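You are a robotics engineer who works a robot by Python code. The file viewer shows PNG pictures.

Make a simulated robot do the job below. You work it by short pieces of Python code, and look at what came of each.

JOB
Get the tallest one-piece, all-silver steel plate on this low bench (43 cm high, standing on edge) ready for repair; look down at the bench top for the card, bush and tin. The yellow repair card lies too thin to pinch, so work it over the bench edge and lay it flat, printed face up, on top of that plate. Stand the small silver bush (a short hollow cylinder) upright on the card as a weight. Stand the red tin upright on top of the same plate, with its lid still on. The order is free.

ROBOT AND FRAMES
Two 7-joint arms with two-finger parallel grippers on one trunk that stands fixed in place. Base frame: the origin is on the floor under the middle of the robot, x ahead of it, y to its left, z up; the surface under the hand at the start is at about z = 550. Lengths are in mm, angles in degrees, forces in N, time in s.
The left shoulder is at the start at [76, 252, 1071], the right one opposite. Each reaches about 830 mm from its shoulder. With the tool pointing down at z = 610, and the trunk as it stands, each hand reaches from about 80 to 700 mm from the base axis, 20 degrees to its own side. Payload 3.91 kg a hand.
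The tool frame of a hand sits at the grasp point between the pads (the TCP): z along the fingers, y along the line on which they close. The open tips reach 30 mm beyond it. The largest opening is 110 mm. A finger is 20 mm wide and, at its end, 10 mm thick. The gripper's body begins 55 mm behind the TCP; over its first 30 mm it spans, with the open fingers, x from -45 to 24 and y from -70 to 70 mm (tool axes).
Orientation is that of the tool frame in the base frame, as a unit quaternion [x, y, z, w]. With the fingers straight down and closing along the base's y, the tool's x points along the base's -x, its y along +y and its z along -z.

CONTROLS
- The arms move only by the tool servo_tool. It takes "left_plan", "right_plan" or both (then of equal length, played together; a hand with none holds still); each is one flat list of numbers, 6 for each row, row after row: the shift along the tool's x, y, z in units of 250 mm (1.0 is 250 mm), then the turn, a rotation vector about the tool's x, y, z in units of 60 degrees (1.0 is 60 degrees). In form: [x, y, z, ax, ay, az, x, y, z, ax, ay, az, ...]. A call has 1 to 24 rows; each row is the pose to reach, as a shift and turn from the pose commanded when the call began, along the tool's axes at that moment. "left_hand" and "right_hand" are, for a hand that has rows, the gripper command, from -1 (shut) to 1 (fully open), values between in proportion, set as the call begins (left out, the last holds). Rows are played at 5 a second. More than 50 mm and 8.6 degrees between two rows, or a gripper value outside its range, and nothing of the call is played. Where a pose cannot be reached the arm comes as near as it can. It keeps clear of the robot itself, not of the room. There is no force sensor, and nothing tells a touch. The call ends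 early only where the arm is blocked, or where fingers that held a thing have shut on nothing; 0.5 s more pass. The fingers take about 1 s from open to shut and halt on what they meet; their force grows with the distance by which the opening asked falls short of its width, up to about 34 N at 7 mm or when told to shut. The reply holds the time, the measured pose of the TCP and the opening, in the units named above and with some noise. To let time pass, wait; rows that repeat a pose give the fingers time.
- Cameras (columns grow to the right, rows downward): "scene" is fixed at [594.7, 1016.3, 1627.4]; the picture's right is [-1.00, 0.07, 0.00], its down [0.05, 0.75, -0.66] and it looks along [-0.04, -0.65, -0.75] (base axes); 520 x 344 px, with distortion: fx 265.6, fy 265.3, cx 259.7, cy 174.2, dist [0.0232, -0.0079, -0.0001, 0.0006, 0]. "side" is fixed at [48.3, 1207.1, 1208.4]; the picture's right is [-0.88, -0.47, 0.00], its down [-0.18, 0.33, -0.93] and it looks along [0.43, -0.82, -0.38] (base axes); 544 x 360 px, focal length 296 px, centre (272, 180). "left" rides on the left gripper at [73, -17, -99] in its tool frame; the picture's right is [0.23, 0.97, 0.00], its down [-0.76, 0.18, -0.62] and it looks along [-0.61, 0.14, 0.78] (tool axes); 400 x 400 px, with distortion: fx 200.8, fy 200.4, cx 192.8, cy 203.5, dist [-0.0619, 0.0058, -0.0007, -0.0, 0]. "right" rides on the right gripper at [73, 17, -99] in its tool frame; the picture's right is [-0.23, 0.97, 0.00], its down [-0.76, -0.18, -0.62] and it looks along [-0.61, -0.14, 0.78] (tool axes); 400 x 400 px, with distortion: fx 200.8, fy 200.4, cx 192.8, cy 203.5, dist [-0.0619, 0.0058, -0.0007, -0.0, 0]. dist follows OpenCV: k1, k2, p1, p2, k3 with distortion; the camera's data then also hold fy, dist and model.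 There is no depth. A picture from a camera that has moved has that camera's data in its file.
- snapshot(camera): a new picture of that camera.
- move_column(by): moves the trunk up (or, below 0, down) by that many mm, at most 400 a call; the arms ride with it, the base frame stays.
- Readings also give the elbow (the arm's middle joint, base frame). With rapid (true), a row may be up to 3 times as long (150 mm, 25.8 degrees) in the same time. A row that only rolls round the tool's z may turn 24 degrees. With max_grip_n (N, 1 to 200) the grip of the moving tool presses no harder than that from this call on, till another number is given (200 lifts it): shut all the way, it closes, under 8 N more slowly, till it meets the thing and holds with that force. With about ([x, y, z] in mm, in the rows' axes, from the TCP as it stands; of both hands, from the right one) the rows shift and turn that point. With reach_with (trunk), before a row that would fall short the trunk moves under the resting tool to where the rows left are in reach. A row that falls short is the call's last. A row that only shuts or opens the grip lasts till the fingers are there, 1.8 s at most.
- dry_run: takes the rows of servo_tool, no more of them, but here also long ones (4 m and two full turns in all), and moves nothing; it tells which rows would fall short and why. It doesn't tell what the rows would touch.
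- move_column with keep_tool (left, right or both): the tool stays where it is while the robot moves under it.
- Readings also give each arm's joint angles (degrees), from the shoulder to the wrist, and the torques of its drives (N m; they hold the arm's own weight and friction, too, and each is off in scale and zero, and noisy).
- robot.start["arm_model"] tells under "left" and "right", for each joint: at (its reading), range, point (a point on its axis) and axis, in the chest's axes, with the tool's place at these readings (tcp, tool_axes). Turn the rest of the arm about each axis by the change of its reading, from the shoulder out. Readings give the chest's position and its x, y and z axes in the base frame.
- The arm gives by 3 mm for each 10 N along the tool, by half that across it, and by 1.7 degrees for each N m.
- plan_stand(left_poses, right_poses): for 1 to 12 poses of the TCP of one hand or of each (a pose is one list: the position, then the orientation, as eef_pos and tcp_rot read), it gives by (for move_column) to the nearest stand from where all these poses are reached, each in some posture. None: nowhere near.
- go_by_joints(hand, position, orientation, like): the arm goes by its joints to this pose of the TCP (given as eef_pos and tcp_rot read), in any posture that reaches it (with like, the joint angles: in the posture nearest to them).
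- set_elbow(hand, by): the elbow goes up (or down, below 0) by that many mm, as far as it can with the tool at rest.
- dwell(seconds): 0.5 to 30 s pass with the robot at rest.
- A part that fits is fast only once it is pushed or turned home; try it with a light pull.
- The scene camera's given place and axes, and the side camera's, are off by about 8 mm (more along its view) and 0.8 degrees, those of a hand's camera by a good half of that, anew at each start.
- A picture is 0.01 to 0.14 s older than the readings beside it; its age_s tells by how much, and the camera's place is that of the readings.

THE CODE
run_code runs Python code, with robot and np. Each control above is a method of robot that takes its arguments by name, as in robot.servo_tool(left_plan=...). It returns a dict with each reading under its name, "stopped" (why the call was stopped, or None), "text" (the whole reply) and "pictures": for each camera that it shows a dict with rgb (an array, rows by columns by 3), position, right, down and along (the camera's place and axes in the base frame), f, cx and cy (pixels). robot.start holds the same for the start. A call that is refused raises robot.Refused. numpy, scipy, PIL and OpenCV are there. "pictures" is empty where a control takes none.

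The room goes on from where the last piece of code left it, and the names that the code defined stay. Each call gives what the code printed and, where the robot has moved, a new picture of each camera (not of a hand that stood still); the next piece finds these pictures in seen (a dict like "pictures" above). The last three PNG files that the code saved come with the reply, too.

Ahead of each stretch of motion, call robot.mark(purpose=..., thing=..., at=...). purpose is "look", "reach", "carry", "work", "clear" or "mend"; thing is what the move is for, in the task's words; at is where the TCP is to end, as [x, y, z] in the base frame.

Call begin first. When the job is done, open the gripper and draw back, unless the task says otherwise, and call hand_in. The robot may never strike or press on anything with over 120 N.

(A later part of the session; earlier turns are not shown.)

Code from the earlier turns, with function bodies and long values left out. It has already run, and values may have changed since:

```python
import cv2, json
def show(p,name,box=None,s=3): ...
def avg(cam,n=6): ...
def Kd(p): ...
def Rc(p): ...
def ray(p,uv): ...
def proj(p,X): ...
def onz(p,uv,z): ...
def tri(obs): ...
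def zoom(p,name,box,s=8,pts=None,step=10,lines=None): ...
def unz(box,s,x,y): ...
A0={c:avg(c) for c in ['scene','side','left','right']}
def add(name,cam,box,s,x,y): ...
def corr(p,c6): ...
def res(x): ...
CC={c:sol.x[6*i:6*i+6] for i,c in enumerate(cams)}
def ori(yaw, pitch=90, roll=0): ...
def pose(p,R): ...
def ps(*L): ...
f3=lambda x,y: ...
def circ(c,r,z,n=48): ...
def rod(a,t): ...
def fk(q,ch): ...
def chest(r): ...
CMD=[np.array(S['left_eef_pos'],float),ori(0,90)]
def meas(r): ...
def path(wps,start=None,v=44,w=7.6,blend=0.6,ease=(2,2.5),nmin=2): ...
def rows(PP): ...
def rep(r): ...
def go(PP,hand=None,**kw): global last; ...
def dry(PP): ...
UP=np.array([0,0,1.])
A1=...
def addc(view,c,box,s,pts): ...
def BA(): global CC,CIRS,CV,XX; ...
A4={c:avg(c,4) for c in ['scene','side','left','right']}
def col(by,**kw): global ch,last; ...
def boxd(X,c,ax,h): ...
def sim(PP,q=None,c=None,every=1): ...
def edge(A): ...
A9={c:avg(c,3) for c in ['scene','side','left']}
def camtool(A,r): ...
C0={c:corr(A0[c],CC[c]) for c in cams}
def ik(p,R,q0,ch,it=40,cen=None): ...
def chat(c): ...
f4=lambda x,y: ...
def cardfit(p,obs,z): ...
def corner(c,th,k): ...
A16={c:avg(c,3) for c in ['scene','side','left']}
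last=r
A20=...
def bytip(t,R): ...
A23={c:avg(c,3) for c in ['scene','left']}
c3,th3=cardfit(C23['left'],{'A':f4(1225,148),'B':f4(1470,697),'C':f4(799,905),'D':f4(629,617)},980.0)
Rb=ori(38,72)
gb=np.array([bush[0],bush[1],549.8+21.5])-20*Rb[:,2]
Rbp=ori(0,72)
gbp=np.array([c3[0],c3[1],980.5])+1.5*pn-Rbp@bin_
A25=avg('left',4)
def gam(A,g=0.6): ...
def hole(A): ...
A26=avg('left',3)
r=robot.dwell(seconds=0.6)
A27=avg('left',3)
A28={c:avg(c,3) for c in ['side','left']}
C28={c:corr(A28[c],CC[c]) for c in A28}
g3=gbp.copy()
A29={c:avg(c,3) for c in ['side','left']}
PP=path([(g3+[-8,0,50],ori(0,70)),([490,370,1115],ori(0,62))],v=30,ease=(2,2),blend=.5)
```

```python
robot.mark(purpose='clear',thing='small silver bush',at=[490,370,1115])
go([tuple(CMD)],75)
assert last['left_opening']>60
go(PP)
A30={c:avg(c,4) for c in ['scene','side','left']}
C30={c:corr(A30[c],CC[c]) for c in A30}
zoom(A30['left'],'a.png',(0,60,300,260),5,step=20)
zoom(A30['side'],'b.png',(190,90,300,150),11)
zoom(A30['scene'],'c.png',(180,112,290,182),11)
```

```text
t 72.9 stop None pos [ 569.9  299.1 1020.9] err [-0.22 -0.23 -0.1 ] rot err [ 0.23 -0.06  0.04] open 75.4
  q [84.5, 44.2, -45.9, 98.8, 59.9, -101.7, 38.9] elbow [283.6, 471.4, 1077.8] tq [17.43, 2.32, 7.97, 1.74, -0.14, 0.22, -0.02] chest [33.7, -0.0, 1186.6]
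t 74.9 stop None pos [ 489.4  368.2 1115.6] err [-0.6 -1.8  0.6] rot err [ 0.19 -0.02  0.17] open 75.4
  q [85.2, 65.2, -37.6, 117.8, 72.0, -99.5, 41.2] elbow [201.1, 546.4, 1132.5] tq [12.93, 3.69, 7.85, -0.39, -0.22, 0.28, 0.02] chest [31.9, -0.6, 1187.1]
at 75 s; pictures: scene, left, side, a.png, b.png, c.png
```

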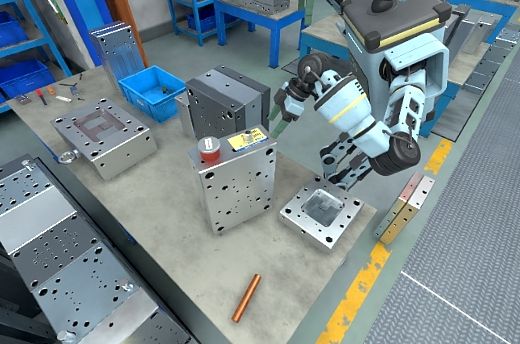

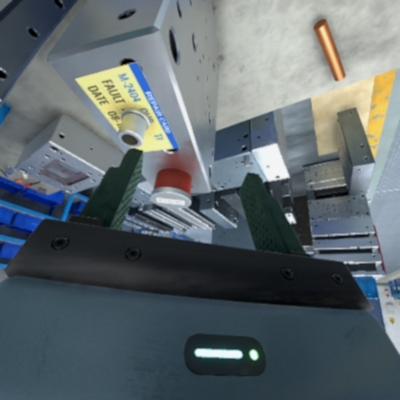

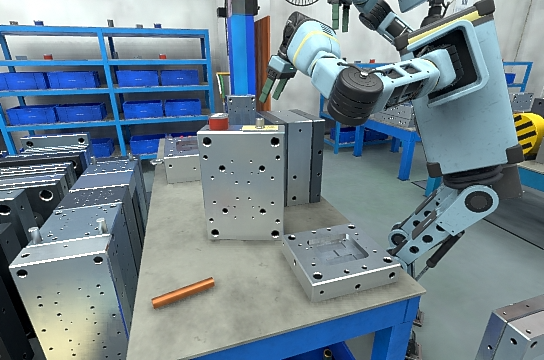

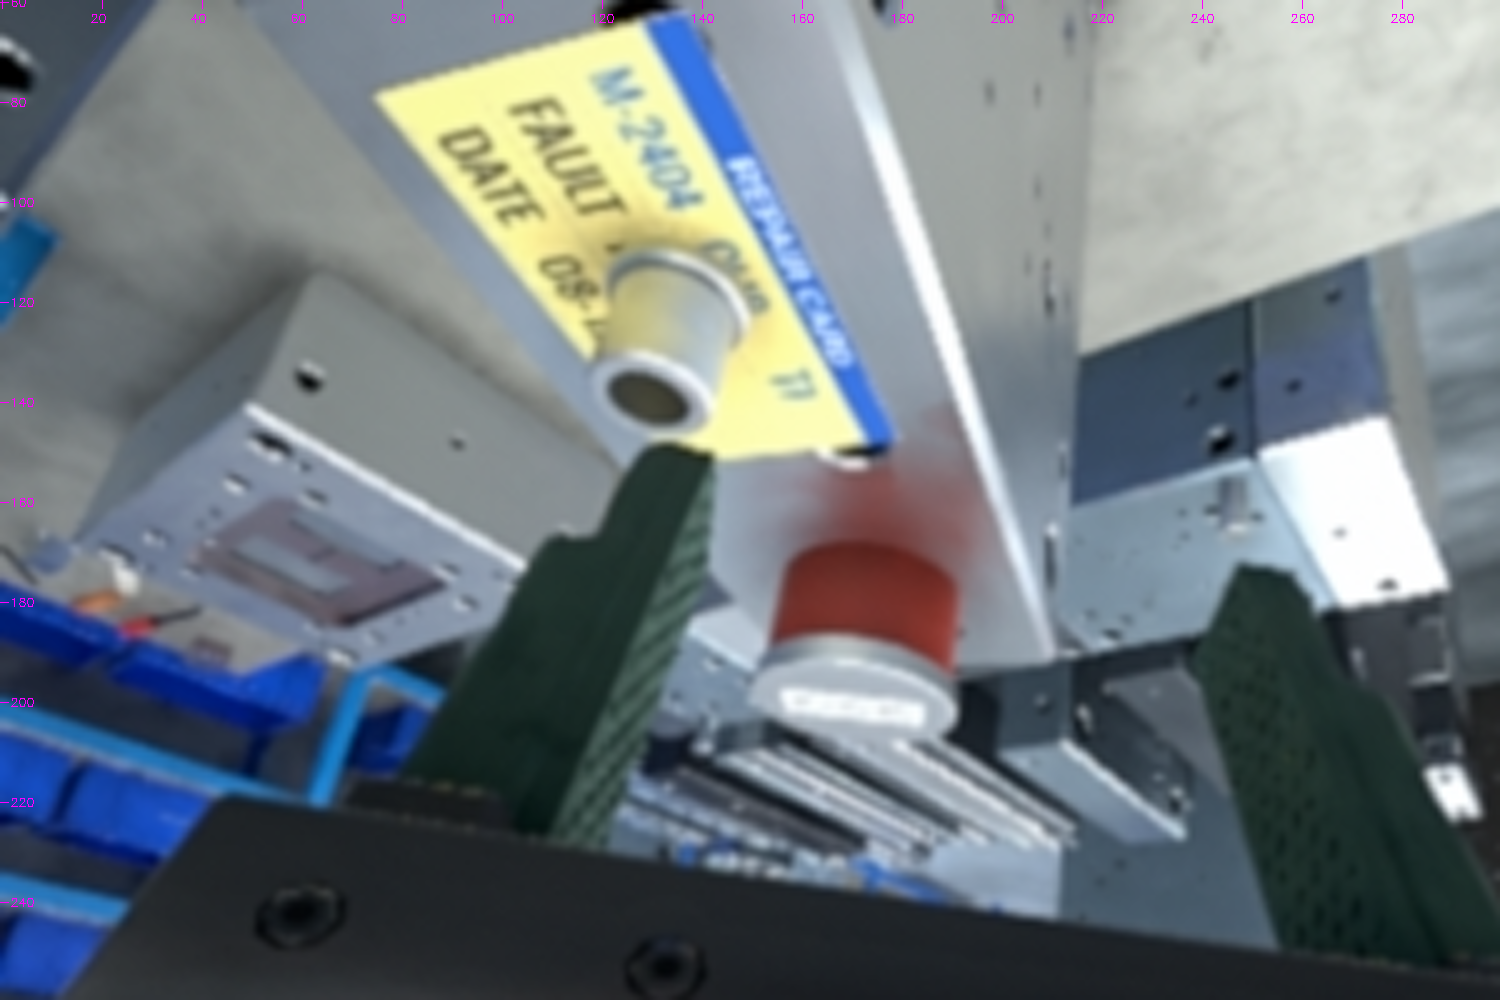

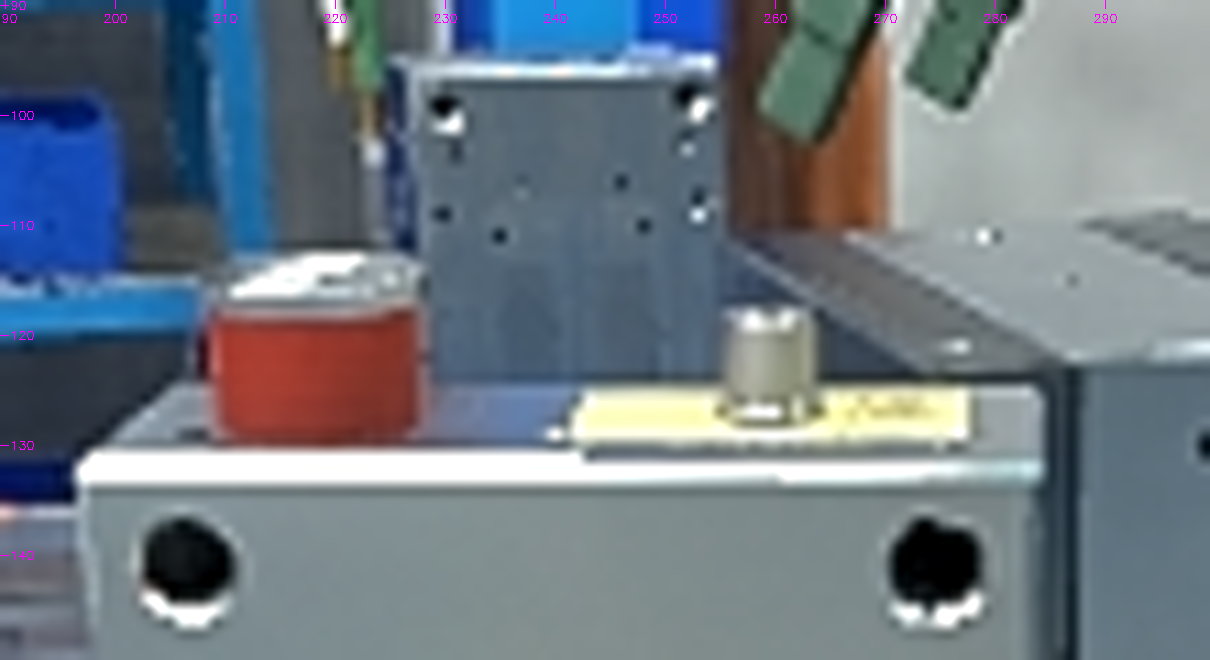

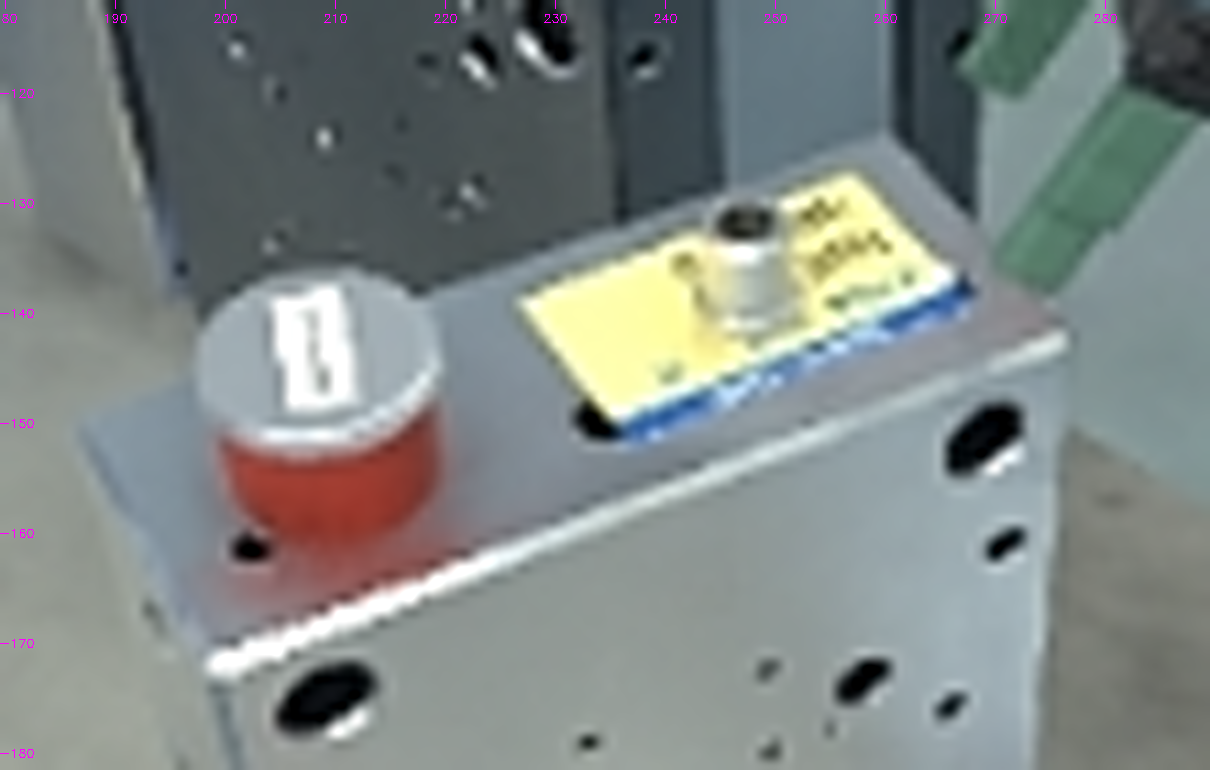

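```python
def rodc(A):
    im=A['rgb'][262:335,220:275];k=(im[...,0]-im[...,2]>50)&(im[...,0]-im[...,1]>30)&(im[...,1]-im[...,2]>18)
    n,lab,st,ce=cv2.connectedComponentsWithStats(k.astype(np.uint8));i=1+np.argmax(st[1:,4]);return onz(C0['scene'],ce[i]+[220,262],562)
for n,A in [('0',A0),('6',A1),('10',A4),('24',A9),('39',A16),('51',A20),('57',A23),('75',A30)]: print(n,rodc(A['scene']))
d=np.abs(A30['scene']['rgb']-A0['scene']['rgb'])*3
show(np.clip(d,0,255),'a.png',s=2)
print('far stack top',tri([(C0['scene'],f3(293,108)),(C0['side'],f3(680,289))]))
```

```text
0 [610.83 722.38 562.  ]
6 [611.17 722.75 562.  ]
10 [610.59 721.71 562.  ]
24 [611.02 722.72 562.  ]
39 [611.27 722.8  562.  ]
51 [611.32 723.04 562.  ]
57 [610.57 721.99 562.  ]
75 [610.91 722.51 562.  ]
far stack top (array([1402.57, -654.6 ,  952.63]), [4.8, 4.8])
at 75 s; pictures: a.png
```

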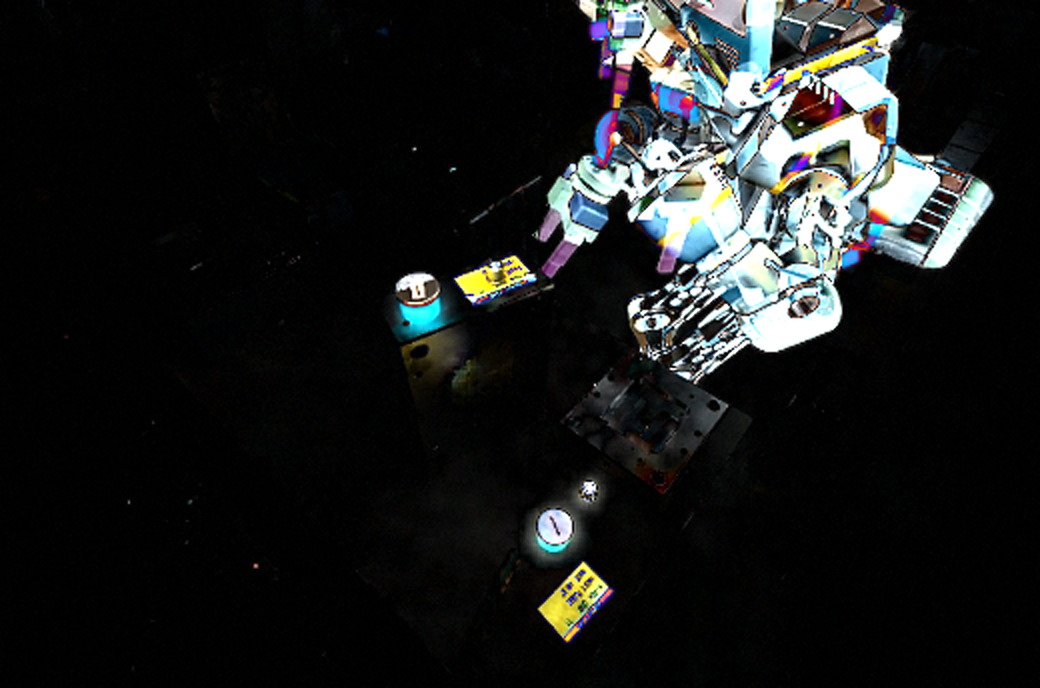

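Request:
hand_in()

```text
Handed in.
```

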